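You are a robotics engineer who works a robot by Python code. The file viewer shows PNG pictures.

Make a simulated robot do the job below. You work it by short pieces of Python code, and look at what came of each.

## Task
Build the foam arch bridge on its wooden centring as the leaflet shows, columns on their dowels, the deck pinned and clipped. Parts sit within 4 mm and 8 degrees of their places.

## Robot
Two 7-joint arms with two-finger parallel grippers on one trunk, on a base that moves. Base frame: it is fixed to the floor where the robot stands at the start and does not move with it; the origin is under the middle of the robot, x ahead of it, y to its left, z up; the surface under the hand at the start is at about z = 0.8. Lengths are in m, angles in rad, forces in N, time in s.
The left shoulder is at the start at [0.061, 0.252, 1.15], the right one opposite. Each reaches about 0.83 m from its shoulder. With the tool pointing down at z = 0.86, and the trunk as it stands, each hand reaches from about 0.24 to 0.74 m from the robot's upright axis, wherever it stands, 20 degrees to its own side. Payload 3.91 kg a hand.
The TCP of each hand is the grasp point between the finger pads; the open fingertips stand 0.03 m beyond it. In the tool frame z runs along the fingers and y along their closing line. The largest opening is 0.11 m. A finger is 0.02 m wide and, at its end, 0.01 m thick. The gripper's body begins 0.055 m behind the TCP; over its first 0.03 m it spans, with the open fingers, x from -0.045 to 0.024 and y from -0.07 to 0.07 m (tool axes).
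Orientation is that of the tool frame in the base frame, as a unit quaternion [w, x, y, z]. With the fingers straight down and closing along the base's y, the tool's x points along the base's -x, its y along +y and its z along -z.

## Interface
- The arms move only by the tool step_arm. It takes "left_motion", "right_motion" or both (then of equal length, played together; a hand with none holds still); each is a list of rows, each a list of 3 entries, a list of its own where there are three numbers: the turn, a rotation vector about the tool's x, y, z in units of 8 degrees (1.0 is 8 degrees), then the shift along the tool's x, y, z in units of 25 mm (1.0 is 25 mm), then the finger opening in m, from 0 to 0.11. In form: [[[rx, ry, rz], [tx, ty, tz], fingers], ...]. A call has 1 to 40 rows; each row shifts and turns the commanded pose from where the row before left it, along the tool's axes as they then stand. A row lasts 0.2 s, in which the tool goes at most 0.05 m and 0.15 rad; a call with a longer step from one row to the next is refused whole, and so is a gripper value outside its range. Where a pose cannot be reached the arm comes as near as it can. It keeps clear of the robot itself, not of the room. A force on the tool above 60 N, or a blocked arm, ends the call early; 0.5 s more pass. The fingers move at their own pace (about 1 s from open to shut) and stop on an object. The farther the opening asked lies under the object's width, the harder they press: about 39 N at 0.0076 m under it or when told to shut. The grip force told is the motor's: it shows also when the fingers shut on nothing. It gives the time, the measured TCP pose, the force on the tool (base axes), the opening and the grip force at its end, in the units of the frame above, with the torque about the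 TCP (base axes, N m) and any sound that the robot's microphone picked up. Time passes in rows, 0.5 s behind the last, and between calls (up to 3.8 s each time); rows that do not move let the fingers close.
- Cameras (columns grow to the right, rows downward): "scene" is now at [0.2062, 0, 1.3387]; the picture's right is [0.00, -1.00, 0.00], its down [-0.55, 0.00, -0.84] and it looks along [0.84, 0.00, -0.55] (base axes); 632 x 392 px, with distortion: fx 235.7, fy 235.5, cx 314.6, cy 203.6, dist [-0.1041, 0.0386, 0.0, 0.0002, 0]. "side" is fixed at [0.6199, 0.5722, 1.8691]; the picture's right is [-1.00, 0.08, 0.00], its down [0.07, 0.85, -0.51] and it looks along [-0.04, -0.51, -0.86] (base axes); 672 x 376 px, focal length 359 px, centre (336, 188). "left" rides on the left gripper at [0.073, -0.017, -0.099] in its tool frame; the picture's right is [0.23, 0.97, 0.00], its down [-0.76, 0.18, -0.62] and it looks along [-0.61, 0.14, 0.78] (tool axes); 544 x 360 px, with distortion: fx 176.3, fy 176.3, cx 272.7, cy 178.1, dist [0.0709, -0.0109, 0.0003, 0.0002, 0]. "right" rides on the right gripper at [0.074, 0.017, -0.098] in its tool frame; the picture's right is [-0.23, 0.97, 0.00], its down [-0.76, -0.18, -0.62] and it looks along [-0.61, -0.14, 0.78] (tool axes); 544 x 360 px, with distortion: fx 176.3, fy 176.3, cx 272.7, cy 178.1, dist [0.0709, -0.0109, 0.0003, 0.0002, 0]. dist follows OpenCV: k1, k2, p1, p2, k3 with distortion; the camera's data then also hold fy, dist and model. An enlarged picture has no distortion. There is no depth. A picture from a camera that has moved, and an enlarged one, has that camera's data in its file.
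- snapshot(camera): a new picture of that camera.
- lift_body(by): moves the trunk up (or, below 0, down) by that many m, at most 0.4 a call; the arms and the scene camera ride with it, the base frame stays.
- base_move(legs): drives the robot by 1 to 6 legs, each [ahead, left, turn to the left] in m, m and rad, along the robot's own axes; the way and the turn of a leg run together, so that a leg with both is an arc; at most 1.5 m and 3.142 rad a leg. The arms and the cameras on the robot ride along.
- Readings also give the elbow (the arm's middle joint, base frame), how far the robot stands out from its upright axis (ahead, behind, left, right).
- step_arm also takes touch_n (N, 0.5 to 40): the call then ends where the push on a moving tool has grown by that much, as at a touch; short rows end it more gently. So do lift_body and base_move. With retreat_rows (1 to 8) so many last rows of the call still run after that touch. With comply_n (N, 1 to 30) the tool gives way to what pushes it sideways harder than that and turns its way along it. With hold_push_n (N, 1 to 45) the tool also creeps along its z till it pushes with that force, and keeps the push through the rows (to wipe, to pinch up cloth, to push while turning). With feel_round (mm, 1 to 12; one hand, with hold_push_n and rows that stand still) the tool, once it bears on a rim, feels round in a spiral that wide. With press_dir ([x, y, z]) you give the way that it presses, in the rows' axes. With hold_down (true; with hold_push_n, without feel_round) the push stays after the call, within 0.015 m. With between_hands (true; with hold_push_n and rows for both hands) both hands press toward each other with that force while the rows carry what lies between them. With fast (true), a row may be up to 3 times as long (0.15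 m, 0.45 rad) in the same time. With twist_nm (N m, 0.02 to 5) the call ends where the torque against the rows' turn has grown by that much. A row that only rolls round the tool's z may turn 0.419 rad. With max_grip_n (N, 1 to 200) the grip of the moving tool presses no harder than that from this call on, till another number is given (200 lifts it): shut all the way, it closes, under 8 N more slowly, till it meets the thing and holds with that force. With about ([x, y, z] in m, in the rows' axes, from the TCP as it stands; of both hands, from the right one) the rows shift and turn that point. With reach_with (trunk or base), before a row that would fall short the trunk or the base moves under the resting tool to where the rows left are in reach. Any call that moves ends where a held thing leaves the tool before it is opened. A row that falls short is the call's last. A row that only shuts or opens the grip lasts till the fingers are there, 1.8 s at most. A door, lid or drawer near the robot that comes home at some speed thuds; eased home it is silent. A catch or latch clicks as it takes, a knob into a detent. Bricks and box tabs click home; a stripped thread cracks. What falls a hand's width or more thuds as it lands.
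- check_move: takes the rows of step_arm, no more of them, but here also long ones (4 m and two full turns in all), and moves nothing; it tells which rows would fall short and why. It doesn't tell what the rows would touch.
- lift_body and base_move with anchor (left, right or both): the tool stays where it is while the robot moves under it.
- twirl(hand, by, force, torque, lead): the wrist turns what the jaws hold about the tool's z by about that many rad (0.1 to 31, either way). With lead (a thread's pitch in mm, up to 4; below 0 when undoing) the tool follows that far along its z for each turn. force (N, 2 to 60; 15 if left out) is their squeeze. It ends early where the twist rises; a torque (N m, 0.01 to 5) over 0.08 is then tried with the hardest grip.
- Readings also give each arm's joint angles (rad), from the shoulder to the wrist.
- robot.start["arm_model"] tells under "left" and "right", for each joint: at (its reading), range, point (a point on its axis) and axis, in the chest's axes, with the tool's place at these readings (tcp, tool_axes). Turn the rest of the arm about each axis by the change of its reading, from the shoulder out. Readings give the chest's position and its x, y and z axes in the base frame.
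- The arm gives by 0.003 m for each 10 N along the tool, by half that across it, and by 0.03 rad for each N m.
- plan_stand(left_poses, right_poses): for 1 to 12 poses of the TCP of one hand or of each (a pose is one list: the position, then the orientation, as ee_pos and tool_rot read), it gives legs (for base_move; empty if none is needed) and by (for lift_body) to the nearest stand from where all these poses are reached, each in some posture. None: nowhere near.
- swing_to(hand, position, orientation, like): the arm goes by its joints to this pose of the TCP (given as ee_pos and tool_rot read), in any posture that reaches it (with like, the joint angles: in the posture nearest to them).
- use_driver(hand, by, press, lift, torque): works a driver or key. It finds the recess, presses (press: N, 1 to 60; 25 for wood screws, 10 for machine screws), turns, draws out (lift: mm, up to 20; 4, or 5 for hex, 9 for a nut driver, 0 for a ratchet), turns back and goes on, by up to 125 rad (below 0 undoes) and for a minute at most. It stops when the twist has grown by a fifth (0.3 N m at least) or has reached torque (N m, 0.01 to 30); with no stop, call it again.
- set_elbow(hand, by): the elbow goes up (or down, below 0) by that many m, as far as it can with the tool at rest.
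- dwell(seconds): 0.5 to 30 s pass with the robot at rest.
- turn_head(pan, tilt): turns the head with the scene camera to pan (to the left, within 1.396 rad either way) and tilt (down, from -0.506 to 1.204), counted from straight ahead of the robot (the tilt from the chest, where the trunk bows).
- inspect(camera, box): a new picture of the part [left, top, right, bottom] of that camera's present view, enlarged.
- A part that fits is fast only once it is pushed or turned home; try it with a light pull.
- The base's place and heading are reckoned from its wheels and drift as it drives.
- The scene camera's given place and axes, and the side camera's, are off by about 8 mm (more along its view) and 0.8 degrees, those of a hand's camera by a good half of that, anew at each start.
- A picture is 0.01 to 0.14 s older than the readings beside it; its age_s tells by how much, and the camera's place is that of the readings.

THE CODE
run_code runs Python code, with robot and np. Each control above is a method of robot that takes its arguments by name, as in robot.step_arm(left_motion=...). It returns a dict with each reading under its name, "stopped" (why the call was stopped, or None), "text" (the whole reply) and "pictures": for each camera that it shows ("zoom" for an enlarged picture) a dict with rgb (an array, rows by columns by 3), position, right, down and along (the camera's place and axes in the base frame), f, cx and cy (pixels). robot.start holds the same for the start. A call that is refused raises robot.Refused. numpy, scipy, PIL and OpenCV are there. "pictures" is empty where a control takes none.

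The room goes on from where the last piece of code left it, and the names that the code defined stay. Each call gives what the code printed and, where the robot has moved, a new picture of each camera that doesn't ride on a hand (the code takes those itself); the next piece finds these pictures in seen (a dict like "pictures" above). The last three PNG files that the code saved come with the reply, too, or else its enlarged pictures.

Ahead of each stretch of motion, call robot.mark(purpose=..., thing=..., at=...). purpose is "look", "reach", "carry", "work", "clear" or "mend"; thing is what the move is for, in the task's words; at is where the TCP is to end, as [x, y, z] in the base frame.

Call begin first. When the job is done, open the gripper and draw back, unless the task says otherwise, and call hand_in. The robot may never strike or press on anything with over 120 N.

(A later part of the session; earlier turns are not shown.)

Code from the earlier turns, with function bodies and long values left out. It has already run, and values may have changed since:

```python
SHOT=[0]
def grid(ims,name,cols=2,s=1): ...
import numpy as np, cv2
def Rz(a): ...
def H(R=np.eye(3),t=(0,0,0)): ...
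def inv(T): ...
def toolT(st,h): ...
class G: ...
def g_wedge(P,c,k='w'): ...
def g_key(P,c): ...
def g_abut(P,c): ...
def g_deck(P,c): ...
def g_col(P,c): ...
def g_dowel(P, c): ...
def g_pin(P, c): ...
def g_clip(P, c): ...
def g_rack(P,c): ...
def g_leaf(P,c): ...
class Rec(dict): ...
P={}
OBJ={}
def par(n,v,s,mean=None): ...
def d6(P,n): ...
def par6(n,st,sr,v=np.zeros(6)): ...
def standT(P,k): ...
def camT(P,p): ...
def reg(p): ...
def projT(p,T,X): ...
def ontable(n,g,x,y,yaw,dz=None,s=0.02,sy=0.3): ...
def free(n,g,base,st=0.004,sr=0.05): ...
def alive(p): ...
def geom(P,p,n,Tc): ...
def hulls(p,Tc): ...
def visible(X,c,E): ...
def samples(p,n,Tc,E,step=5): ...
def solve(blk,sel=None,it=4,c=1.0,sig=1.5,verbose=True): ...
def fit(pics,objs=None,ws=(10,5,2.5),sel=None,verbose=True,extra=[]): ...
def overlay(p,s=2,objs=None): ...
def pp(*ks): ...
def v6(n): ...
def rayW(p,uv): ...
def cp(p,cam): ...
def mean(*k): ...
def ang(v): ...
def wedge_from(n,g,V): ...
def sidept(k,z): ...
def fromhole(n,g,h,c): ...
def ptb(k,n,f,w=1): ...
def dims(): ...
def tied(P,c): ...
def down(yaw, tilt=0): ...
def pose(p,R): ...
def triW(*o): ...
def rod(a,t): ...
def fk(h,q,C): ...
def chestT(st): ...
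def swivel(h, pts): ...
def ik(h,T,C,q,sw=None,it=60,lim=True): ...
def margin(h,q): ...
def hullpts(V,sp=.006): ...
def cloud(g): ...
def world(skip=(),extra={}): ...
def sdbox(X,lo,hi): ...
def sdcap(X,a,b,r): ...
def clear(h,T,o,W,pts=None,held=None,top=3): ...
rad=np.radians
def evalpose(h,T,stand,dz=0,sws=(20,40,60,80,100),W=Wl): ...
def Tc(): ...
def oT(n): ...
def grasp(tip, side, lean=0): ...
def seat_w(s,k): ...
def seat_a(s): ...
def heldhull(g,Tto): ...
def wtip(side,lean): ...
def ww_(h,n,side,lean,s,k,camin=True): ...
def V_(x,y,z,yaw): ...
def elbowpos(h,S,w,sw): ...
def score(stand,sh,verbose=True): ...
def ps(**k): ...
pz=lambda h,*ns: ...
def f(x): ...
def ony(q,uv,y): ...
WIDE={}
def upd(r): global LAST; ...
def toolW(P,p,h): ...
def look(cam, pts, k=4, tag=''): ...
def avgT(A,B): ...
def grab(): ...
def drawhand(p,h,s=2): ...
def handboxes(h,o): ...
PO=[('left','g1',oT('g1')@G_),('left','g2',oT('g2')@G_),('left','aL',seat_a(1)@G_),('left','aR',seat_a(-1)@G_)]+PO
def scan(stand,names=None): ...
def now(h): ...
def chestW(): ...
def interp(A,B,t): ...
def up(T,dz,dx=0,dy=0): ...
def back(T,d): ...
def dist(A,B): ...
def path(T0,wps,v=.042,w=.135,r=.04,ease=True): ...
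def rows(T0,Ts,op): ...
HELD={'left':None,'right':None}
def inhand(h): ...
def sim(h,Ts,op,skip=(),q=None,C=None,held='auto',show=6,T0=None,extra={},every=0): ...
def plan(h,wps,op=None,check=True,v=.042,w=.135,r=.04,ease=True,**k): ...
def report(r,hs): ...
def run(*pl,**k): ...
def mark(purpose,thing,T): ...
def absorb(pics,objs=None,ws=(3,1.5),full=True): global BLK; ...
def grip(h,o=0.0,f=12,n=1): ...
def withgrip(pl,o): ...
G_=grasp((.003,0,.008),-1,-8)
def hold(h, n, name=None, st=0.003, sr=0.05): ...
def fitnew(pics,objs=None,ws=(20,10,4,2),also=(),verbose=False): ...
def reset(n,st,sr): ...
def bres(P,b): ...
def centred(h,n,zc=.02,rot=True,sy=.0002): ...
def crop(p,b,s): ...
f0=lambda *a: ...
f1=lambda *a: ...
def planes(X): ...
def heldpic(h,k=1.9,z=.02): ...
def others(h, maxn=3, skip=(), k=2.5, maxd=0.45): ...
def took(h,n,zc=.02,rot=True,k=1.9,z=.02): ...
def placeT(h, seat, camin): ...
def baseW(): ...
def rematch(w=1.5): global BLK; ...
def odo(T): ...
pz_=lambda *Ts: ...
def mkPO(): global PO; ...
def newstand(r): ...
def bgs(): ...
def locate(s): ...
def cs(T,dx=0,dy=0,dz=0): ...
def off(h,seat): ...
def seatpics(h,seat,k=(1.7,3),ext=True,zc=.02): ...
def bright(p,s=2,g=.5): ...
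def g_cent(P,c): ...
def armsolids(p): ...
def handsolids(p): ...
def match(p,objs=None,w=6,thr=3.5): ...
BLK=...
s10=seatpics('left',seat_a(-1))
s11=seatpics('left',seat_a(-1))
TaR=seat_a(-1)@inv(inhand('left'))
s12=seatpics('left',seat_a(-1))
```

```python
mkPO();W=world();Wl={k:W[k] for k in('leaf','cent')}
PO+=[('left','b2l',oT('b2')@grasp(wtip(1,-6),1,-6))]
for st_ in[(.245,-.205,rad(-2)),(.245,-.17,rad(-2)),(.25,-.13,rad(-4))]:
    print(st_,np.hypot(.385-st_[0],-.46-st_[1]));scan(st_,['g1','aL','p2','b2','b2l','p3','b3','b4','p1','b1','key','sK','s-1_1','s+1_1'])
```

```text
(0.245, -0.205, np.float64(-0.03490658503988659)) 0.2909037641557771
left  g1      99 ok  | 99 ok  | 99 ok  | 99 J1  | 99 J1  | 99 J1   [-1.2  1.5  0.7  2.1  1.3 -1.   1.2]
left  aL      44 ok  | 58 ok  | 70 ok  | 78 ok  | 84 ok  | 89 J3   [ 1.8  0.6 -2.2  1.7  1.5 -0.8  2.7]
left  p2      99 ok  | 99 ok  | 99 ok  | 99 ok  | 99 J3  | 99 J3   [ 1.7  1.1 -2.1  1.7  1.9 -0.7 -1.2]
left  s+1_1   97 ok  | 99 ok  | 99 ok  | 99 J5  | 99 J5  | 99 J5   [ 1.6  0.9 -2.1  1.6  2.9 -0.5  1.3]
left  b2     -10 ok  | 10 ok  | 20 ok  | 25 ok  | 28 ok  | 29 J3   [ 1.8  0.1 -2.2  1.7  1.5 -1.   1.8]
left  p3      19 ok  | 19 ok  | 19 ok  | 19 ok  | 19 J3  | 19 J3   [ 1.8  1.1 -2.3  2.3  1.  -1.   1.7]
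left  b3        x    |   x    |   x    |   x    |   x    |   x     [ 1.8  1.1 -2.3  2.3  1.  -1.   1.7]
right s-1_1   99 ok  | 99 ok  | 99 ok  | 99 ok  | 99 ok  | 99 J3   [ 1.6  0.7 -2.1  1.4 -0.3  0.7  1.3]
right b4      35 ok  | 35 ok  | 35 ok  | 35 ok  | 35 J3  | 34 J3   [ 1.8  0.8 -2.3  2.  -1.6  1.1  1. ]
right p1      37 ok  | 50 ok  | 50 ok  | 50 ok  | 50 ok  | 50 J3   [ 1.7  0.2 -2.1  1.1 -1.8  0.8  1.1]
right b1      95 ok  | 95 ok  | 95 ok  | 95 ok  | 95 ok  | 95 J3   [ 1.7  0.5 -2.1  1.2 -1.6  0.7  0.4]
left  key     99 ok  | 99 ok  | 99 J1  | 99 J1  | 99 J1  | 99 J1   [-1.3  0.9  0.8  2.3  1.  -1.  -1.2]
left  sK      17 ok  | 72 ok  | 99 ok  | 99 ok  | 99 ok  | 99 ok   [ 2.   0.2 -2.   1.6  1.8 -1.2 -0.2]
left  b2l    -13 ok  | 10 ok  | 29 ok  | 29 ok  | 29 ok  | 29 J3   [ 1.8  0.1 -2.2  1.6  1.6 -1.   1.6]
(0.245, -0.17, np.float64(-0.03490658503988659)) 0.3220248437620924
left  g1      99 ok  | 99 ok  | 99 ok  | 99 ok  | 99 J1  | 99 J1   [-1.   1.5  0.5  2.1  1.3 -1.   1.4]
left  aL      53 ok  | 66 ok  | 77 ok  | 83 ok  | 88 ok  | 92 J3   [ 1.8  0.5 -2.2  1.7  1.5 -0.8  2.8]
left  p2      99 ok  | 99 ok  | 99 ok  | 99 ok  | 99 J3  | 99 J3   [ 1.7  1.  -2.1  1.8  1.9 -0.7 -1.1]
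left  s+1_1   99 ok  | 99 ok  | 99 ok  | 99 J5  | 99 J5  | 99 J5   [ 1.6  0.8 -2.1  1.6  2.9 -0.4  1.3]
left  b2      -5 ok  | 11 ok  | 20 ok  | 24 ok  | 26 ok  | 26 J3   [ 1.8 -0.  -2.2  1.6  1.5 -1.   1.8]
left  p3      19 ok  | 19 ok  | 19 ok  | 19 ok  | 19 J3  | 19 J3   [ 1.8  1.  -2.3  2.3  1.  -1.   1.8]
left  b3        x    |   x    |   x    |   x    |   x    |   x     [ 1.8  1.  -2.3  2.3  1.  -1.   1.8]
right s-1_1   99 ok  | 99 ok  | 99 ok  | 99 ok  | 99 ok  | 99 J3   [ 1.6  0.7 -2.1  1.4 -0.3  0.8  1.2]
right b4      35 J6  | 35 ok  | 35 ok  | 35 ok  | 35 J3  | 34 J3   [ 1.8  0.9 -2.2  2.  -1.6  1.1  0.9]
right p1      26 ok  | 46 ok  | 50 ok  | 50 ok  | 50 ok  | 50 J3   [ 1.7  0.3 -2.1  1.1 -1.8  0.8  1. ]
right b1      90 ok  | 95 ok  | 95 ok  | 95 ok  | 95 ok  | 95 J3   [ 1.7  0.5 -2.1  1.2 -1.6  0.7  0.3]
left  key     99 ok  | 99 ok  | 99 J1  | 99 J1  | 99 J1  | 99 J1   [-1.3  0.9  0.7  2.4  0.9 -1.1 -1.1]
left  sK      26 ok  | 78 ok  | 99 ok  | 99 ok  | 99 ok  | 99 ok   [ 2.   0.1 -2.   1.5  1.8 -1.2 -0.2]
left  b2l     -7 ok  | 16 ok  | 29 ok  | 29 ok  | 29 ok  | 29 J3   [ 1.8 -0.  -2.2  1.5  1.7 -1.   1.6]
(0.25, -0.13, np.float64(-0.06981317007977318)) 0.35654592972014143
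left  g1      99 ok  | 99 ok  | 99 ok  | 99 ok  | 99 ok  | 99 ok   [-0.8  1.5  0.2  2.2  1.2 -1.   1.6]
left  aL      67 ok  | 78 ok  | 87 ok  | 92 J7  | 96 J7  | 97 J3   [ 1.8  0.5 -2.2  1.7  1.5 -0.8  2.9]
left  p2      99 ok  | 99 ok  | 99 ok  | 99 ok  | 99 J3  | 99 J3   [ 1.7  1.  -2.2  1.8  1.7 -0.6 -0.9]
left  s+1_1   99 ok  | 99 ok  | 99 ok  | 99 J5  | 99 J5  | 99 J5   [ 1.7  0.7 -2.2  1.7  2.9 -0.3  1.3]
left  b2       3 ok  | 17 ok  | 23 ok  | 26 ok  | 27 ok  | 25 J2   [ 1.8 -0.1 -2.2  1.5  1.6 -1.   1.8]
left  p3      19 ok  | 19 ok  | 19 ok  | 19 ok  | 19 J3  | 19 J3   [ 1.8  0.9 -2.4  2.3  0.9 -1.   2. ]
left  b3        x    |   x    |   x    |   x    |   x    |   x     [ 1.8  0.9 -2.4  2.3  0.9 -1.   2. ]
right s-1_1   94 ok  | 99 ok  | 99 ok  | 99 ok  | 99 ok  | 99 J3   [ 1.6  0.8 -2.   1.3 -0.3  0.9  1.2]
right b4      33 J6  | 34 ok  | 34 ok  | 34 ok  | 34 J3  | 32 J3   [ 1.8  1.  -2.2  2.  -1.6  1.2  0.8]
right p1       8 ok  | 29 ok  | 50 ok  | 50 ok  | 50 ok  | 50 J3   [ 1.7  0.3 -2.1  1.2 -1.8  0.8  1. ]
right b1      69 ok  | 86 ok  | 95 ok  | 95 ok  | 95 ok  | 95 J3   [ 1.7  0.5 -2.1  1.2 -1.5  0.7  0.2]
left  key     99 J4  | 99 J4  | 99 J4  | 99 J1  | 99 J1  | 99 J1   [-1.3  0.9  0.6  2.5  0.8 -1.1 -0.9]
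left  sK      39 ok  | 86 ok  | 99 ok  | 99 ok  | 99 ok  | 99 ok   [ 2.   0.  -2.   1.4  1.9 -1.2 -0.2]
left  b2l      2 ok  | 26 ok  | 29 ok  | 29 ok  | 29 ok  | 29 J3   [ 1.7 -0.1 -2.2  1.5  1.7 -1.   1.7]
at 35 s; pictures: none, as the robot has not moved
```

```python
for st_ in[(.22,-.225,rad(0)),(.21,-.19,rad(0)),(.195,-.15,rad(1)),(.21,-.13,rad(0))]:
    print(st_,np.hypot(.385-st_[0],-.46-st_[1]));scan(st_,['g1','b2','b2l','b3','p1','key'])
```

```text
(0.22, -0.225, np.float64(0.0)) 0.2871410803072246
left  g1      99 ok  | 99 ok  | 99 ok  | 99 ok  | 99 ok  | 99 ok   [ 0.3  1.6 -0.7  1.9  1.4 -1.   1.2]
left  b2     -30 ok  |-11 ok  |  8 ok  | 14 ok  | 18 ok  | 20 J3   [ 1.8  0.1 -2.2  1.6  1.5 -1.   1.7]
left  b3      56 J7  | 56 J4  | 56 J4  | 56 J4  | 56 J3  | 56 J3   [ 1.5  1.4 -2.2  2.4  0.8 -1.1 -2.3]
right p1      26 ok  | 43 ok  | 50 ok  | 50 ok  | 50 ok  | 50 J3   [ 1.7  0.1 -2.1  0.9 -1.7  0.8  1. ]
left  key     99 ok  | 99 ok  | 99 J1  | 99 J1  | 99 J1  | 99 J1   [-1.4  1.1  0.9  2.2  1.1 -1.  -1.2]
left  b2l    -31 ok  |-12 ok  | 20 ok  | 28 ok  | 29 ok  | 29 J3   [ 1.8  0.1 -2.2  1.5  1.7 -1.   1.5]
(0.21, -0.19, np.float64(0.0)) 0.3217530108639234
left  g1      99 ok  | 99 ok  | 99 ok  | 99 ok  | 99 J3  | 99 J3   [ 1.6  1.5 -2.1  2.   1.4 -1.   1.3]
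left  b2     -35 ok  |-13 ok  |  4 ok  | 10 ok  | 13 ok  | 14 J3   [ 1.8 -0.  -2.2  1.5  1.6 -1.   1.6]
left  b3      56 J4  | 56 J4  | 56 J4  | 56 J4  | 56 J3  | 56 J3   [ 1.7  1.2 -2.3  2.4  0.8 -1.1 -2.1]
right p1       9 ok  | 27 ok  | 45 ok  | 50 ok  | 50 ok  | 50 J3   [ 1.6  0.2 -2.1  0.9 -1.7  0.8  0.9]
left  key     99 ok  | 99 ok  | 99 ok  | 99 J1  | 99 J1  | 99 J1   [-1.4  1.1  0.8  2.3  1.  -1.  -1. ]
left  b2l    -33 ok  |-14 ok  | 16 ok  | 24 ok  | 26 ok  | 27 J3   [ 1.7 -0.  -2.1  1.4  1.7 -1.   1.5]
(0.195, -0.15, np.float64(0.017453292519943295)) 0.3635931792539569
left  g1      99 ok  | 99 ok  | 99 ok  | 99 ok  | 99 J3  | 99 J3   [ 1.7  1.4 -2.2  2.   1.4 -1.   1.5]
left  b2     -51 ok  |-23 ok  | -6 ok  |  1 ok  |  3 ok  |  4 J3   [ 1.7 -0.1 -2.1  1.3  1.7 -1.   1.5]
left  b3      56 ok  | 56 ok  | 56 ok  | 56 ok  | 56 J3  | 56 J3   [ 1.7  1.  -2.4  2.4  0.8 -1.1 -2. ]
right p1     -11 ok  |  7 ok  | 27 ok  | 42 ok  | 50 ok  | 50 J3   [ 1.6  0.3 -2.1  0.9 -1.6  0.8  0.8]
left  key     99 ok  | 99 ok  | 99 ok  | 99 J1  | 99 J1  | 99 J1   [-1.3  1.3  0.8  2.4  0.9 -1.  -0.8]
left  b2l    -48 ok  |-23 ok  |  4 ok  | 11 ok  | 15 ok  | 15 J3   [ 1.7 -0.2 -2.1  1.2  1.8 -1.   1.4]
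(0.21, -0.13, np.float64(0.0)) 0.37353045391239525
left  g1      99 ok  | 99 ok  | 99 ok  | 99 ok  | 99 J3  | 99 J3   [ 1.7  1.4 -2.2  2.1  1.3 -1.   1.6]
left  b2     -36 ok  |-12 ok  |  1 ok  |  6 ok  |  8 ok  |  7 J2   [ 1.7 -0.2 -2.1  1.3  1.7 -1.   1.6]
left  b3      56 J4  | 56 J4  | 56 J4  | 56 J4  | 56 J3  | 56 J3   [ 1.7  0.9 -2.4  2.5  0.8 -1.1 -1.8]
right p1      -9 ok  | 10 ok  | 33 ok  | 50 ok  | 50 ok  | 50 J3   [ 1.7  0.3 -2.1  1.  -1.7  0.8  0.8]
left  key     99 ok  | 99 ok  | 99 ok  | 99 J1  | 99 J1  | 99 J1   [-1.3  1.2  0.7  2.4  0.8 -1.1 -0.7]
left  b2l    -36 ok  |-14 ok  | 12 ok  | 18 ok  | 21 ok  | 20 J2   [ 1.7 -0.2 -2.1  1.2  1.8 -1.   1.4]
at 35 s; pictures: none, as the robot has not moved
```

```python
SB=H(Rz(0),[.243,-.203,0]);D=SB@inv(baseW())
Tg=oT('g1')@G_;T0=now('left')
wait=inv(D)@up(Tg,.30,0,-.02)
def putdown(h,name,seat=None,st=.002,sr=.02):
    # the held part now rests where it is
    n=HELD[h];T=OBJ[n]['T'](P,WIDE[SHOT[0]][h]);OBJ[n]['t1']=SHOT[0]+1;HELD[h]=None
    B=inv(Tc())@(T if seat is None else seat)
    free(name,OBJ[n]['g'],lambda P,p:OBJ['cent']['T'](P)@B,st,sr);OBJ[name]['t0']=SHOT[0]+1
def withopen(pl,o):
    pl=dict(pl);pl['rows']=[[[0,0,0],[0,0,0],o]]+pl['rows'];return pl
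pl=plan('left',[cs(T0,-.005,0,.07),H(down(rad(120)),[.70,-.33,1.13]),wait],op=.068,r=[.03,.1],held=None,every=4)
print(wait[:3,3])
q=sim('left',pl['Ts'],.068,held=None,show=1)
Ts,_=path(D@wait,[up(Tg,.05),Tg]);sim('left',Ts,.068,held=None,skip=('g1',),q=q,C=D@chestW(),T0=D@wait,every=2)
```

```text
0 [ 1.58  0.1  -1.82  1.02  1.51 -1.38 -0.19] 82
4 [ 1.84  0.31 -1.68  1.39  1.64 -1.55  0.19] 83
8 [ 2.    0.65 -1.6   1.79  1.79 -1.64  0.75] 86
12 [ 2.07  1.12 -1.61  2.15  1.87 -1.69  1.17] 90
16 [ 2.14  1.63 -1.59  2.29  1.91 -1.86  1.37] 100
left 19 rows; ik err 0.0000, limit margin 0.10 (J6 row 18), max dq 0.15, swivel [82, 83, 85, 87, 90, 97, 103] 103 q [ 2.16  1.74 -1.57  2.28  1.91 -1.91  1.39]
    tip/cent 17@0, tip/table 29@0, cam/cent 29@0, upper/leaf 45@0, body/cent 51@0, elbow/leaf 53@0
    every row is in reach
[0.5824 0.0788 1.1403]
left 19 rows; ik err 0.0000, limit margin 0.10 (J6 row 18), max dq 0.15, swivel [82, 83, 85, 87, 90, 97, 103] 103 q [ 2.16  1.74 -1.57  2.28  1.91 -1.91  1.39]
    tip/cent 17@0
0 [ 2.13  1.77 -1.61  2.3   1.86 -1.86  1.37] 101
2 [ 2.01  1.81 -1.79  2.31  1.66 -1.64  1.28] 92
4 [ 1.9   1.78 -1.99  2.25  1.49 -1.39  1.24] 82
6 [ 1.8   1.67 -2.17  2.12  1.38 -1.12  1.25] 70
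8 [ 1.74  1.58 -2.25  2.05  1.35 -0.98  1.27] 63
left 9 rows; ik err 0.0000, limit margin 0.12 (J6 row 0), max dq 0.14, swivel [101, 96, 92, 87, 82, 76, 70, 65, 63] 63 q [ 1.74  1.58 -2.25  2.05  1.35 -0.98  1.27]
    tip/table 7@8, body/c2 22@7, back/c2 34@6, flange/c2 35@8, wrist/c2 36@8, fore2/c2 39@8
at 35 s; pictures: scene, side
```

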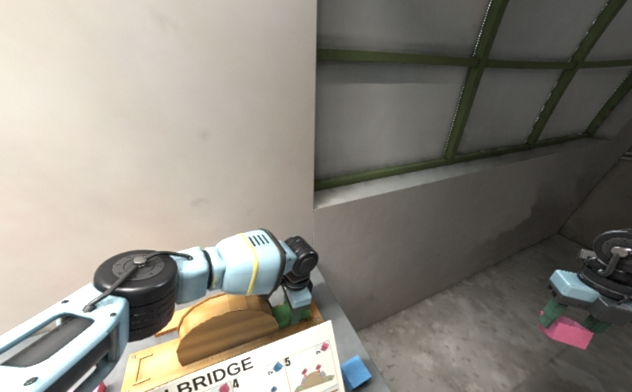

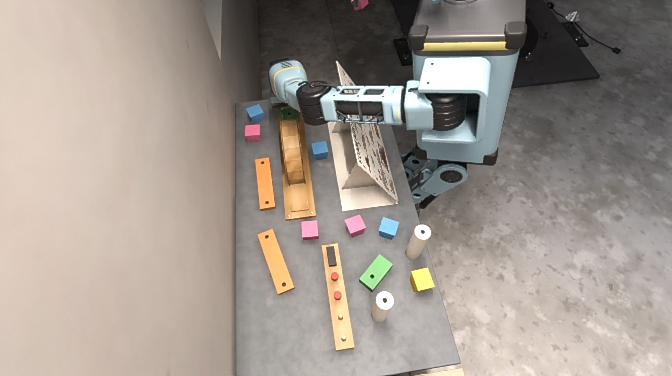

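```python
wait=inv(D)@up(Tg,.28,0.01,-.02)
pl=withopen(plan('left',[cs(T0,-.005,0,.07),H(down(rad(120)),[.705,-.33,1.13]),wait],op=.068,r=[.03,.1],held=None),.068)
putdown('left','aR',seat_a(-1))
mark('clear','green abutment block',wait);r=run(pl)
def leg_to(S):
    d=inv(baseW())@S;th=np.arctan2(d[1,0],d[0,0]);v=Rz(-th/2)@d[:3,3]/(np.sinc(th/2/np.pi));return [float(v[0]),float(v[1]),float(th)]
print(leg_to(SB));mark('reach','second green abutment block',Tg)
r=robot.base_move(legs=[leg_to(SB)]);newstand(r)
s14=look('scene',[[.71,-.39,.82],[.70,-.2,.9],[.69,-.02,.82],'p1','d2'],4)+others('left',4,k=3.5)+others('right',2,k=3.5)+look('side',['aR'],6)
locate(s14);print(inv(seat_a(-1))@oT('aR'));grid([overlay(p,1) for p in s14[:1]+s14[5:]],'a.png')
```

```text
left 19 rows; ik err 0.0000, limit margin 0.16 (J6 row 18), max dq 0.15, swivel [82, 83, 85, 86, 89, 95, 100] 100 q [ 2.11  1.73 -1.61  2.27  1.86 -1.85  1.37]
    tip/cent 17@0, tip/table 28@0, cam/cent 29@0, upper/leaf 45@0, body/cent 51@0, elbow/leaf 52@0
    every row is in reach
left t 39.7 at [0.592  0.076  1.1211] F [0.7, 0.3, 0.2] M [0.01, -0.04, -0.02] open 0.0681 grip 0.1 q [ 2.06  1.74 -1.55  2.27  1.87 -1.84  1.36] sw 100
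["left joints allow a turn about the tool's z of: [4.363, -1.571]", 'stops so far: 1']
   off aim (tool mm, deg) [-0.4  0.7 -0.9] [0.24 0.16 0.26]
[0.03295397052825922, 0.04456090124465988, 0.36943075754571575]
None [0.2377, -0.2072, -0.003] 41.3
[ 0.0008  0.002  -0.0003  0.0003 -0.0009  0.003 ] [array([ 0.1, -1. , -0.7,  0.7, -0. , -0.6]), array([-0.5, -0.1,  0.3, -0.6, -1. , -1.1]), array([-1.3,  0.9, -0.2,  1.8,  0.1, -1.5])]
n 61992 par 323 med 0.157 <1px 0.977
base [ 0.2393 -0.2045] 0.011893065512470971
[[ 1.      0.0048 -0.0043 -0.0006]
 [-0.0048  1.     -0.0059  0.0006]
 [ 0.0043  0.0059  1.      0.0005]
 [ 0.      0.      0.      1.    ]]
at 41 s; pictures: scene, side, a.png
```

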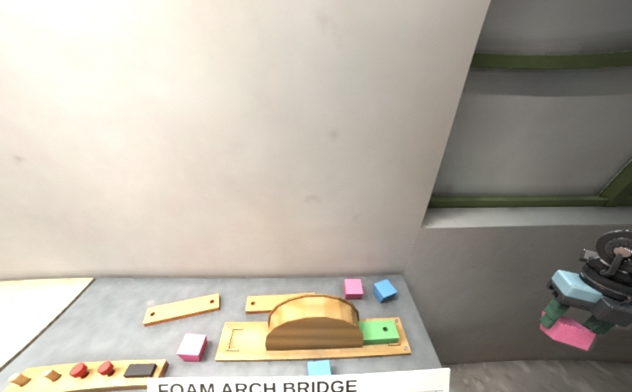

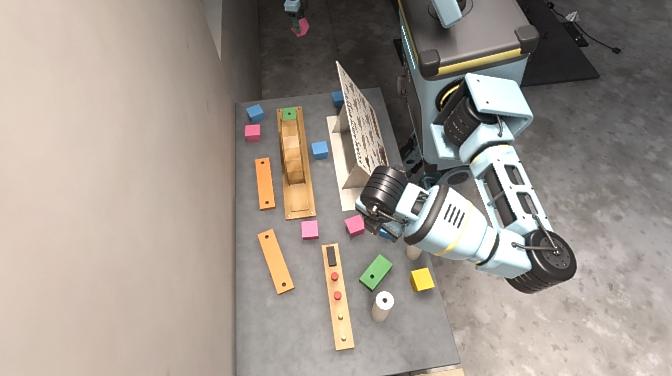

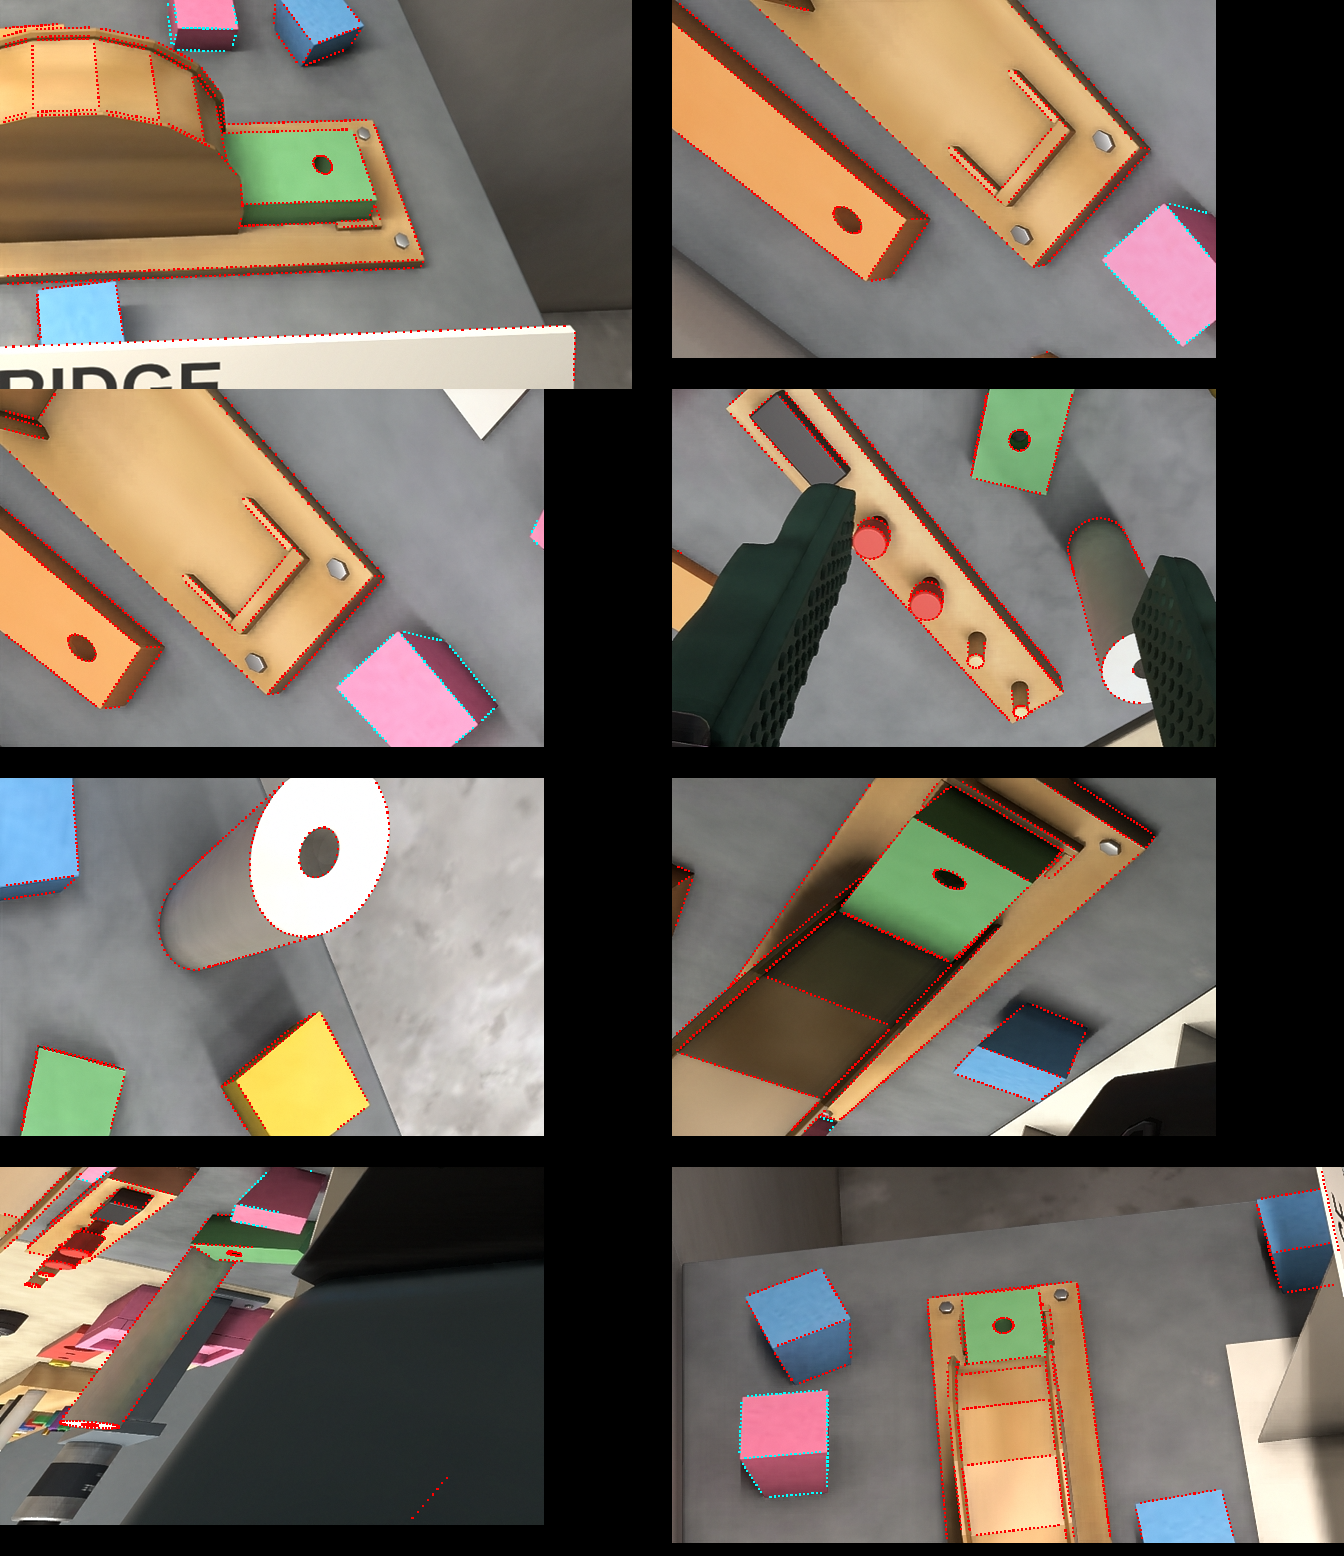

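```python
Tg=oT('g1')@G_
pl=plan('left',[up(Tg,.12),Tg],op=.068,v=.036,skip=('g1',),show=8)
```

```text
left 10 rows; ik err 0.0000, limit margin 0.18 (J6 row 0), max dq 0.11, swivel [98, 94, 91, 87, 83, 78, 73, 68, 65, 63] 63 q [ 1.67  1.58 -2.16  2.04  1.36 -0.98  1.26]
    tip/table 7@9, body/c2 22@7, back/c2 34@7, flange/c2 35@9, wrist/c2 36@9, fore2/c2 39@9, fin/c2 42@6, cam/c1 47@7
    every row is in reach
at 41 s; pictures: scene, side
```

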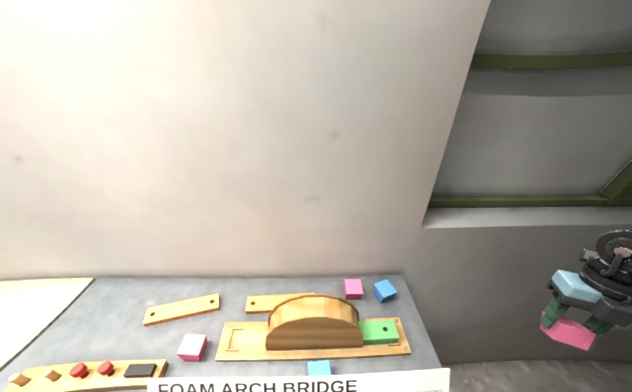

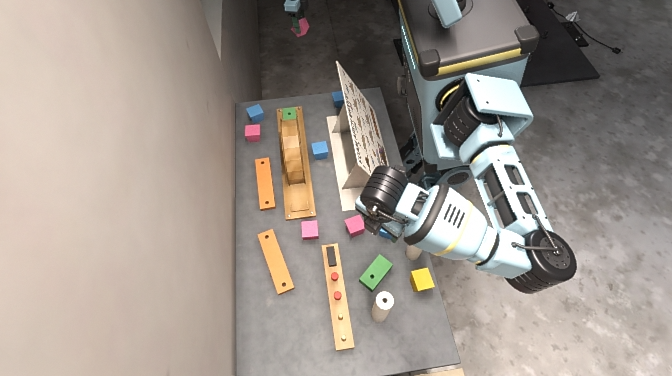

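```python
r=run(withgrip(pl,0.0),max_grip_n=15)
s15,nm=took('left','g1',k=1.7,z=.012);BLK.append(centred('left',nm))
TaL=seat_a(1)@inv(inhand('left'));T0=now('left')
pl=plan('left',[up(T0,.10),H(down(rad(250),rad(-8)),[.61,.12,.97]),cs(TaL,.03,0,.075),cs(TaL,.008,0,.016)],r=[.04,.1,.04],v=.038,show=8)
```

```text
left t 45.0 at [0.4843 0.2527 0.841 ] F [0.2, 0.3, 0.1] M [0.0, -0.02, 0.0] open 0.0495 grip 15.5 q [ 1.57  1.58 -2.05  2.05  1.36 -0.98  1.26] sw 64
["left joints allow a turn about the tool's z of: [4.189, -1.745]", 'stops so far: 1']
   off aim (tool mm, deg) [-1.8 -1.1 -0.5] [0.09 0.07 0.18]
fit 705 med 0.34 {'key': (298, 0.41), 'clip': (130, 0.98), 'rack': (198, 0.14), 'p3': (47, 0.41), 'd2': (32, 0.09)}
fit 907 med 0.24 {'g1h': (204, 0.11), 'key': (297, 0.44), 'clip': (130, 0.99), 'rack': (197, 0.13), 'p3': (47, 0.43), 'd2': (32, 0.1)}
moved by grip [ 0.2 -0.4 -0.  -0.3 -2.1 -2. ] centre in tool [ 6.3 -0.1 18.5] shot [-0.1  0.7  0.5 -0.9 -0.5 -0.4]
left 15 rows; ik err 0.0000, limit margin 0.30 (J4 row 3), max dq 0.17, swivel [66, 76, 80, 81, 81, 81, 81, 81] 81 q [ 1.59  0.69 -1.82  1.7   1.41 -1.09  2.67]
    held/cent 3@14, held/table 9@0, tip/table 15@0, tip/cent 16@14, body/c2 21@0, held/c2 32@0, held/rack 32@0, back/c2 33@0
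    every row is in reach
at 45 s; pictures: scene, side, a.png
```

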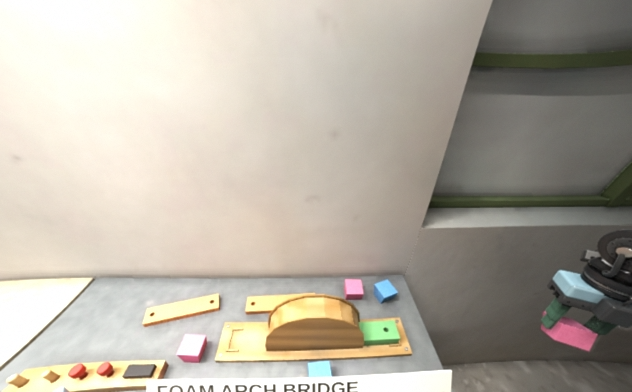

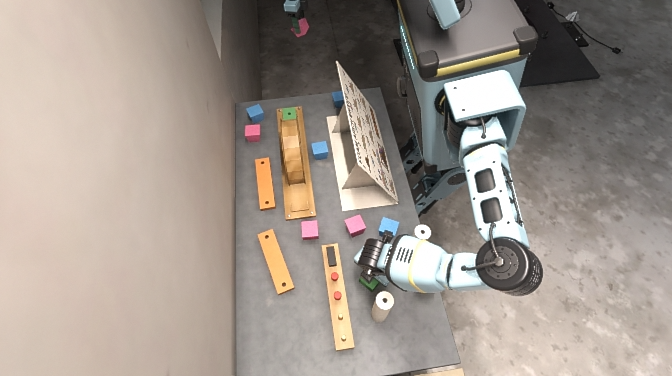

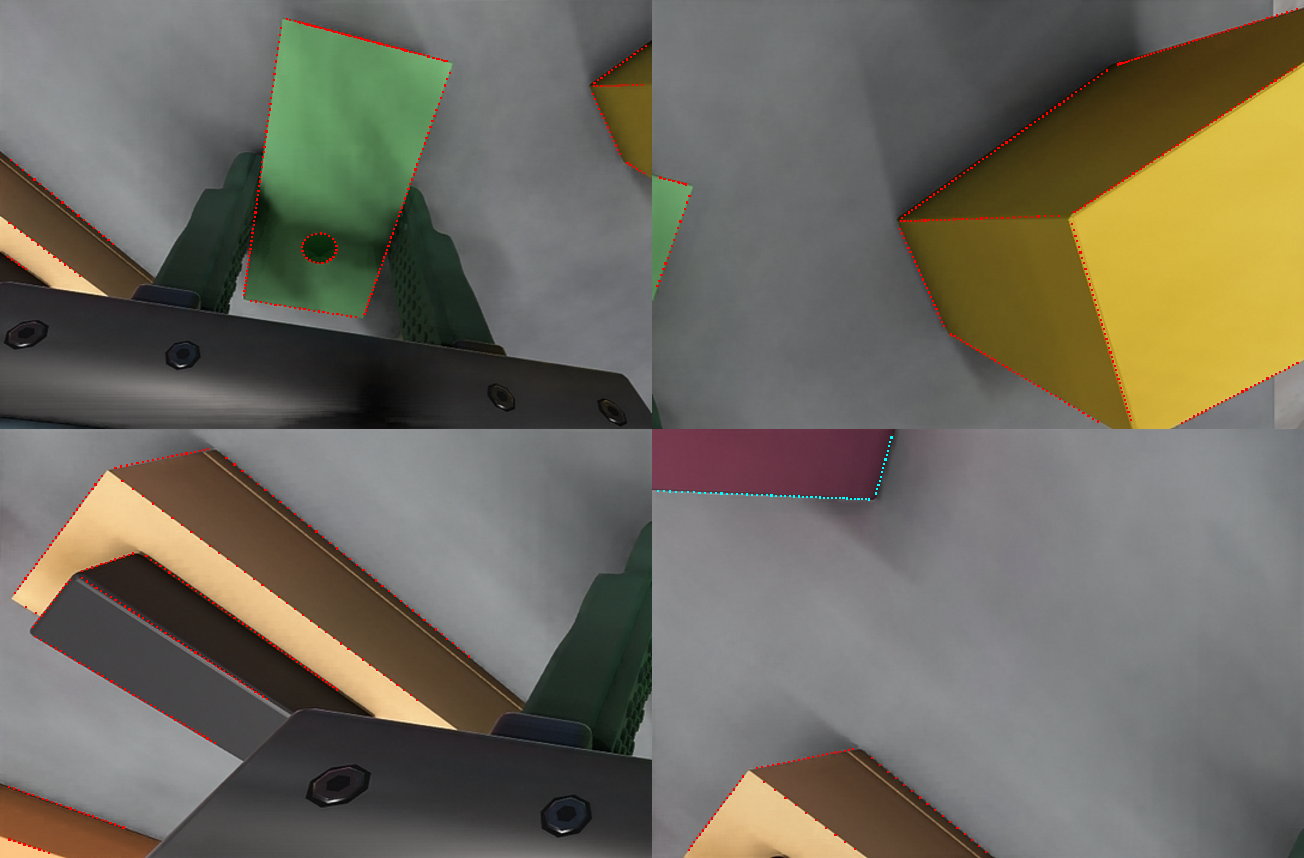

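```python
plL=plan('left',[up(T0,.10),H(down(rad(250),rad(-8)),[.61,.12,.97]),cs(TaL,.03,0,.075),cs(TaL,.010,0,.015)],r=[.04,.1,.04],v=.038,check=False)
def ws(seat,T,dt=0,dy=0,dr=0):
    # shift in a wedge seat's axes: dt up along the arch, dr outward
    return H(t=seat[:3,:3]@[-dt,dy,dr])@T
sR1=seat_w(-1,1);Ts1=placeT('right',sR1,False)
plR=plan('right',[ws(sR1,Ts1,.06,0,.08),ws(sR1,Ts1,.012,0,.014)],r=.08,v=.03,show=6)
```

```text
right 15 rows; ik err 0.0000, limit margin 0.53 (J6 row 1), max dq 0.11, swivel [81, 80, 79, 78, 78, 78, 79, 79] 79 q [ 1.45  0.83 -1.74  1.46 -0.65  0.8   1.51]
    held/cent 8@14, held/aR 15@14, tip/cent 18@14, tip/aR 24@14, held/table 56@14, body/aR 62@14
    every row is in reach
at 45 s; pictures: scene, side
```

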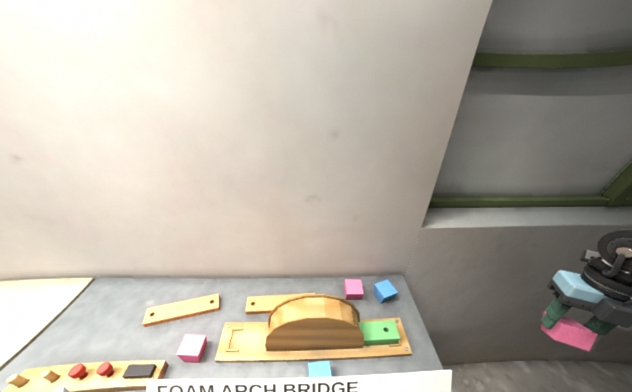

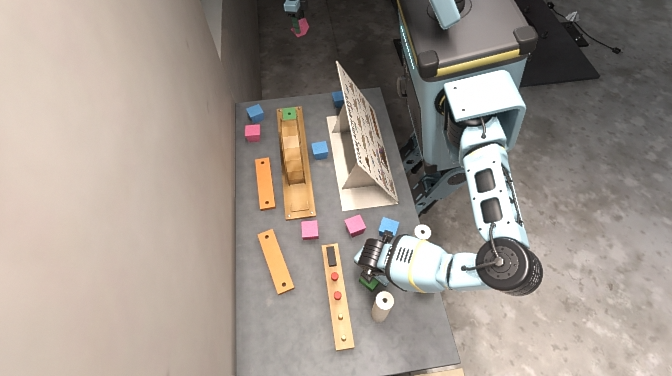

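```python
mark('carry','second green abutment block',TaL)
r=run(plL,plR)
s16=seatpics('left',seat_a(1));fitnew(s16,ws=(12,6,3,1.5));off('left',seat_a(1));print(v6('sh16left')*1000)
grid([overlay(p,1.2) for p in s16],'a.png')
```

```text
left t 48.4 at [ 0.697  -0.0232  0.8674] F [0.5, 0.2, -1.4] M [0.0, -0.03, -0.01] open 0.0495 grip 15.5 q [ 1.63  0.68 -1.89  1.69  1.45 -1.04  2.67] sw 78
right t 48.4 at [ 0.7146 -0.3697  0.8941] F [0.7, -0.1, -1.2] M [0.03, 0.03, 0.03] open 0.0498 grip 14.5 q [ 1.43  0.82 -1.73  1.46 -0.66  0.8   1.52] sw 80
["left joints allow a turn about the tool's z of: [5.585, -0.349]", "right joints allow a turn about the tool's z of: [2.094, -4.712]", 'stops so far: 1']
   off aim (tool mm, deg) [ 1.8 -0.2 -0.5] [-0.13 -0.13  0.03]
   off aim (tool mm, deg) [ 1.2  0.5 -0.9] [0.13 0.03 0.11]
fit 2412 med 0.23 {'b2': (23, 0.24), 'g1h': (498, 0.34), 'p2': (69, 0.22), 'cent': (1084, 0.19), 'aR': (22, 0.1), 'd1': (541, 0.19), 'p4h': (175, 0.52)}
part vs seat: mm [ 9.24 -0.74 14.85] deg [ 0.1  -0.19  0.03]
[-0.9117 -0.6375  0.7609  0.612  -1.074  -1.3355]
at 48 s; pictures: scene, side, a.png
```

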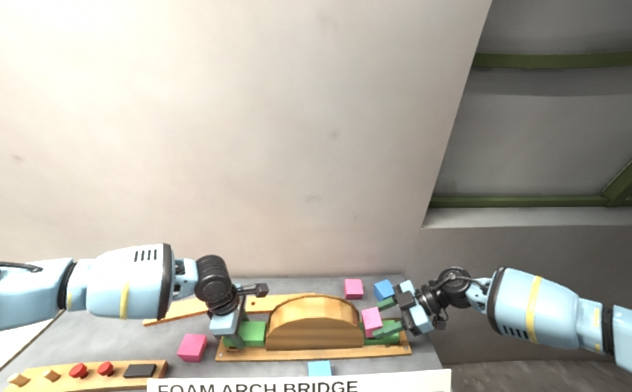

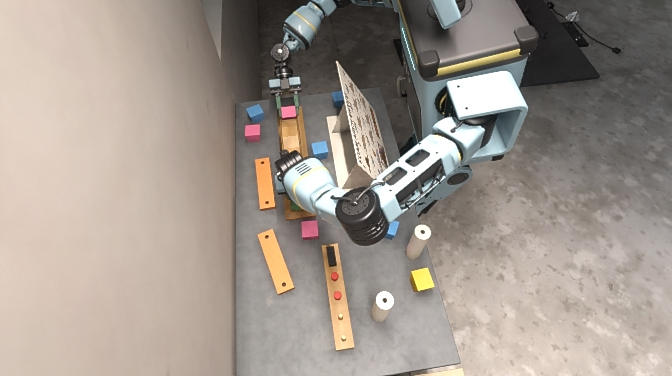

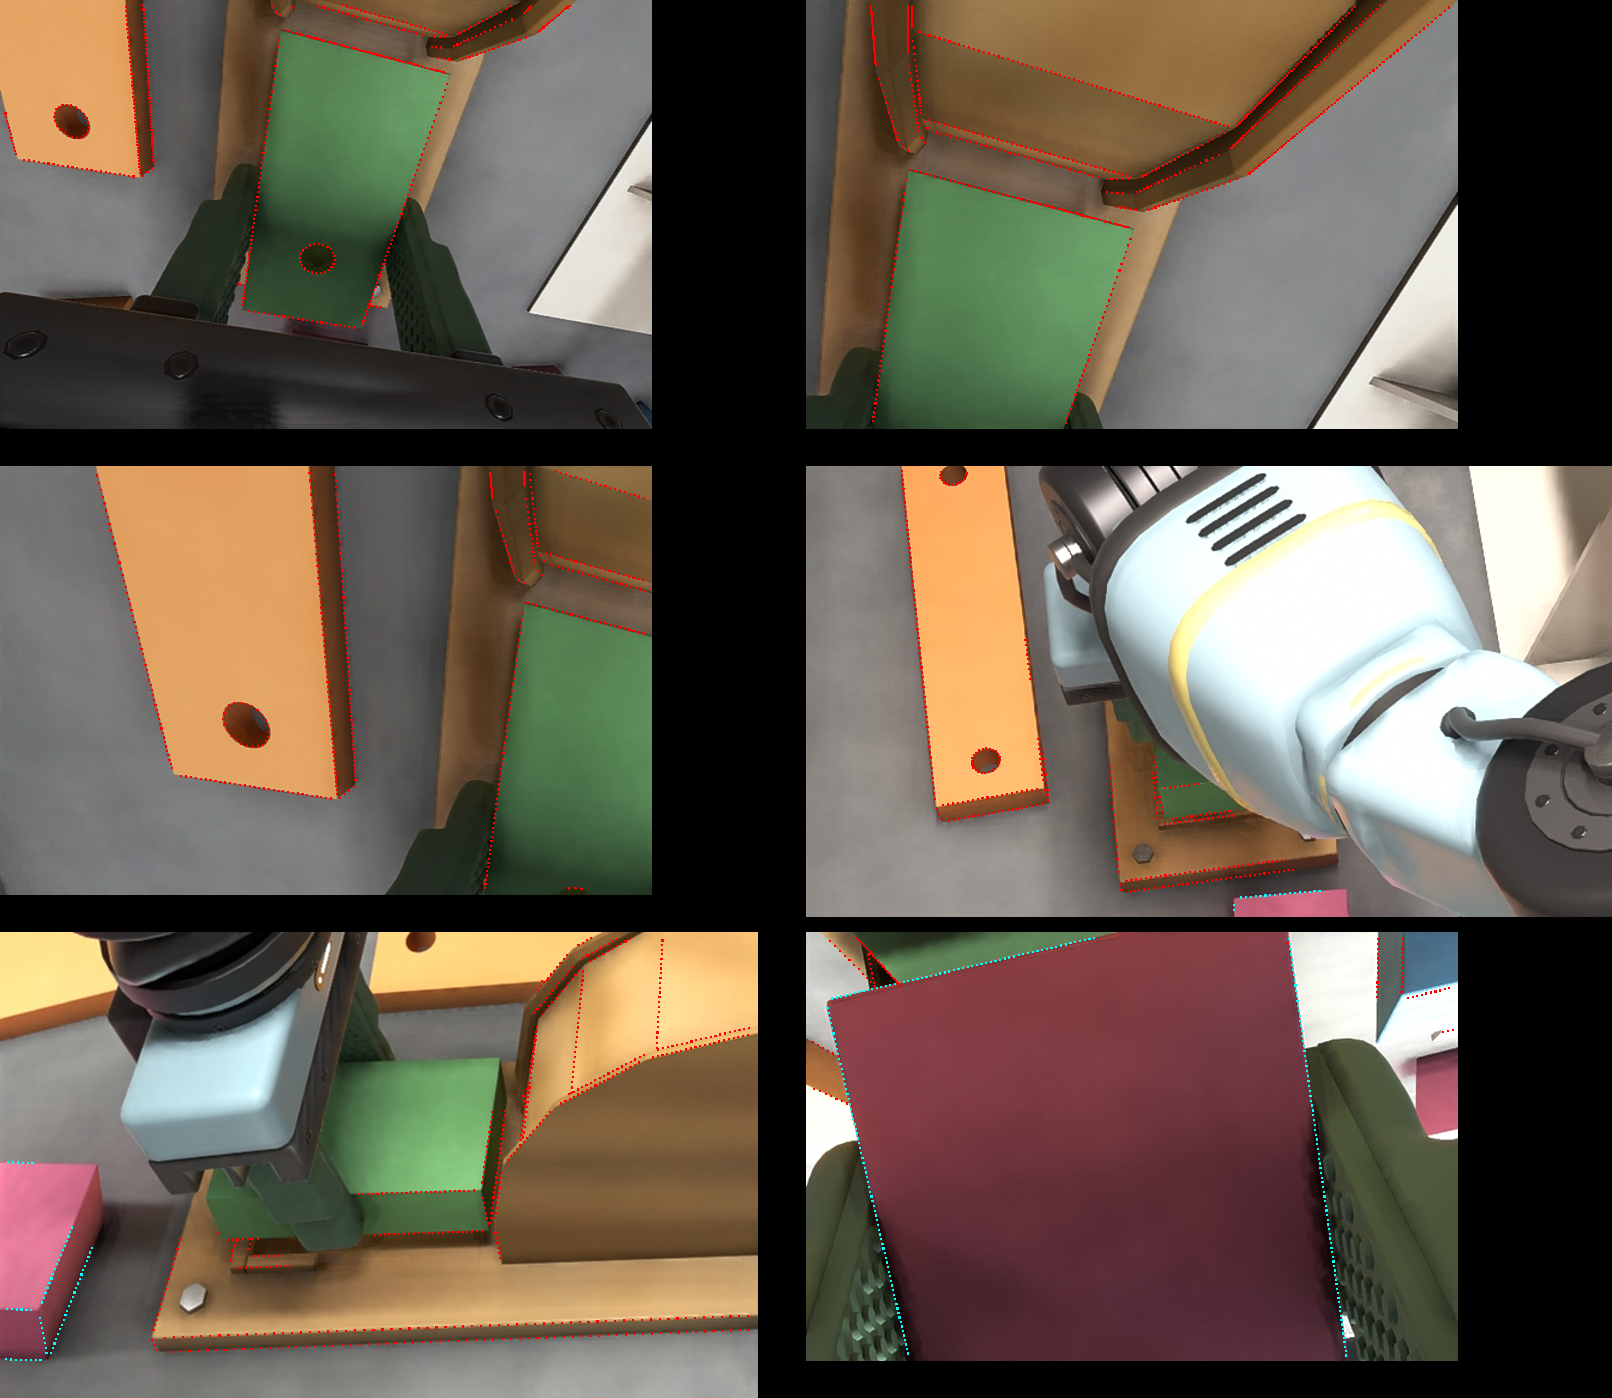

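```python
absorb(s15+s16,ws=(1.5,));off('left',seat_a(1))
TaL=seat_a(1)@inv(inhand('left'))
r=run(plan('left',[cs(TaL,-.0012,0,.0105),cs(TaL,-.0012,0,-.003)],v=.0035,r=.001,ease=False,check=False),touch_n=7)
s17=seatpics('left',seat_a(1));fitnew(s17,ws=(8,4,2,1.5));off('left',seat_a(1));print(v6('sh17left')*1000)
grid([overlay(p,1.2) for p in s17[:2]+s17[3:5]],'a.png')
```

```text
n 65305 par 353 med 0.159 <1px 0.977
part vs seat: mm [ 9.31 -0.73 14.95] deg [ 0.07 -0.18  0.05]
left t 50.9 at [ 0.6972 -0.0319  0.8522] F [0.0, 1.4, 0.3] M [0.01, -0.04, -0.02] open 0.0495 grip 15.6 q [ 1.61  0.64 -1.91  1.66  1.44 -1.01  2.68] sw 77
STOPPED: stopped in row 8 (left hand): the force on the tool changed by as much as was asked; the commanded pose now lies on the row's line, as far along as the tool got
["left joints allow a turn about the tool's z of: [5.585, -0.349]", 'stops so far: 1', "stopped in row 8 (left hand): the force on the tool changed by as much as was asked; the commanded pose now lies on the row's line, as far along as the tool got"]
   off aim (tool mm, deg) [-0.5  0.2 -3.7] [-0.05 -0.06  0.01]
fit 2592 med 0.18 {'b2': (28, 0.23), 'g1h': (458, 0.22), 'p2': (80, 0.25), 'cent': (1247, 0.2), 'aR': (22, 0.14), 'd1': (583, 0.12), 'p4h': (174, 0.17)}
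part vs seat: mm [-0.31  0.52  0.23] deg [-0.   -0.07  0.06]
[ 0.1556  0.3531  0.375   0.9814 -0.1681 -1.1457]
at 51 s; pictures: scene, side, a.png
```

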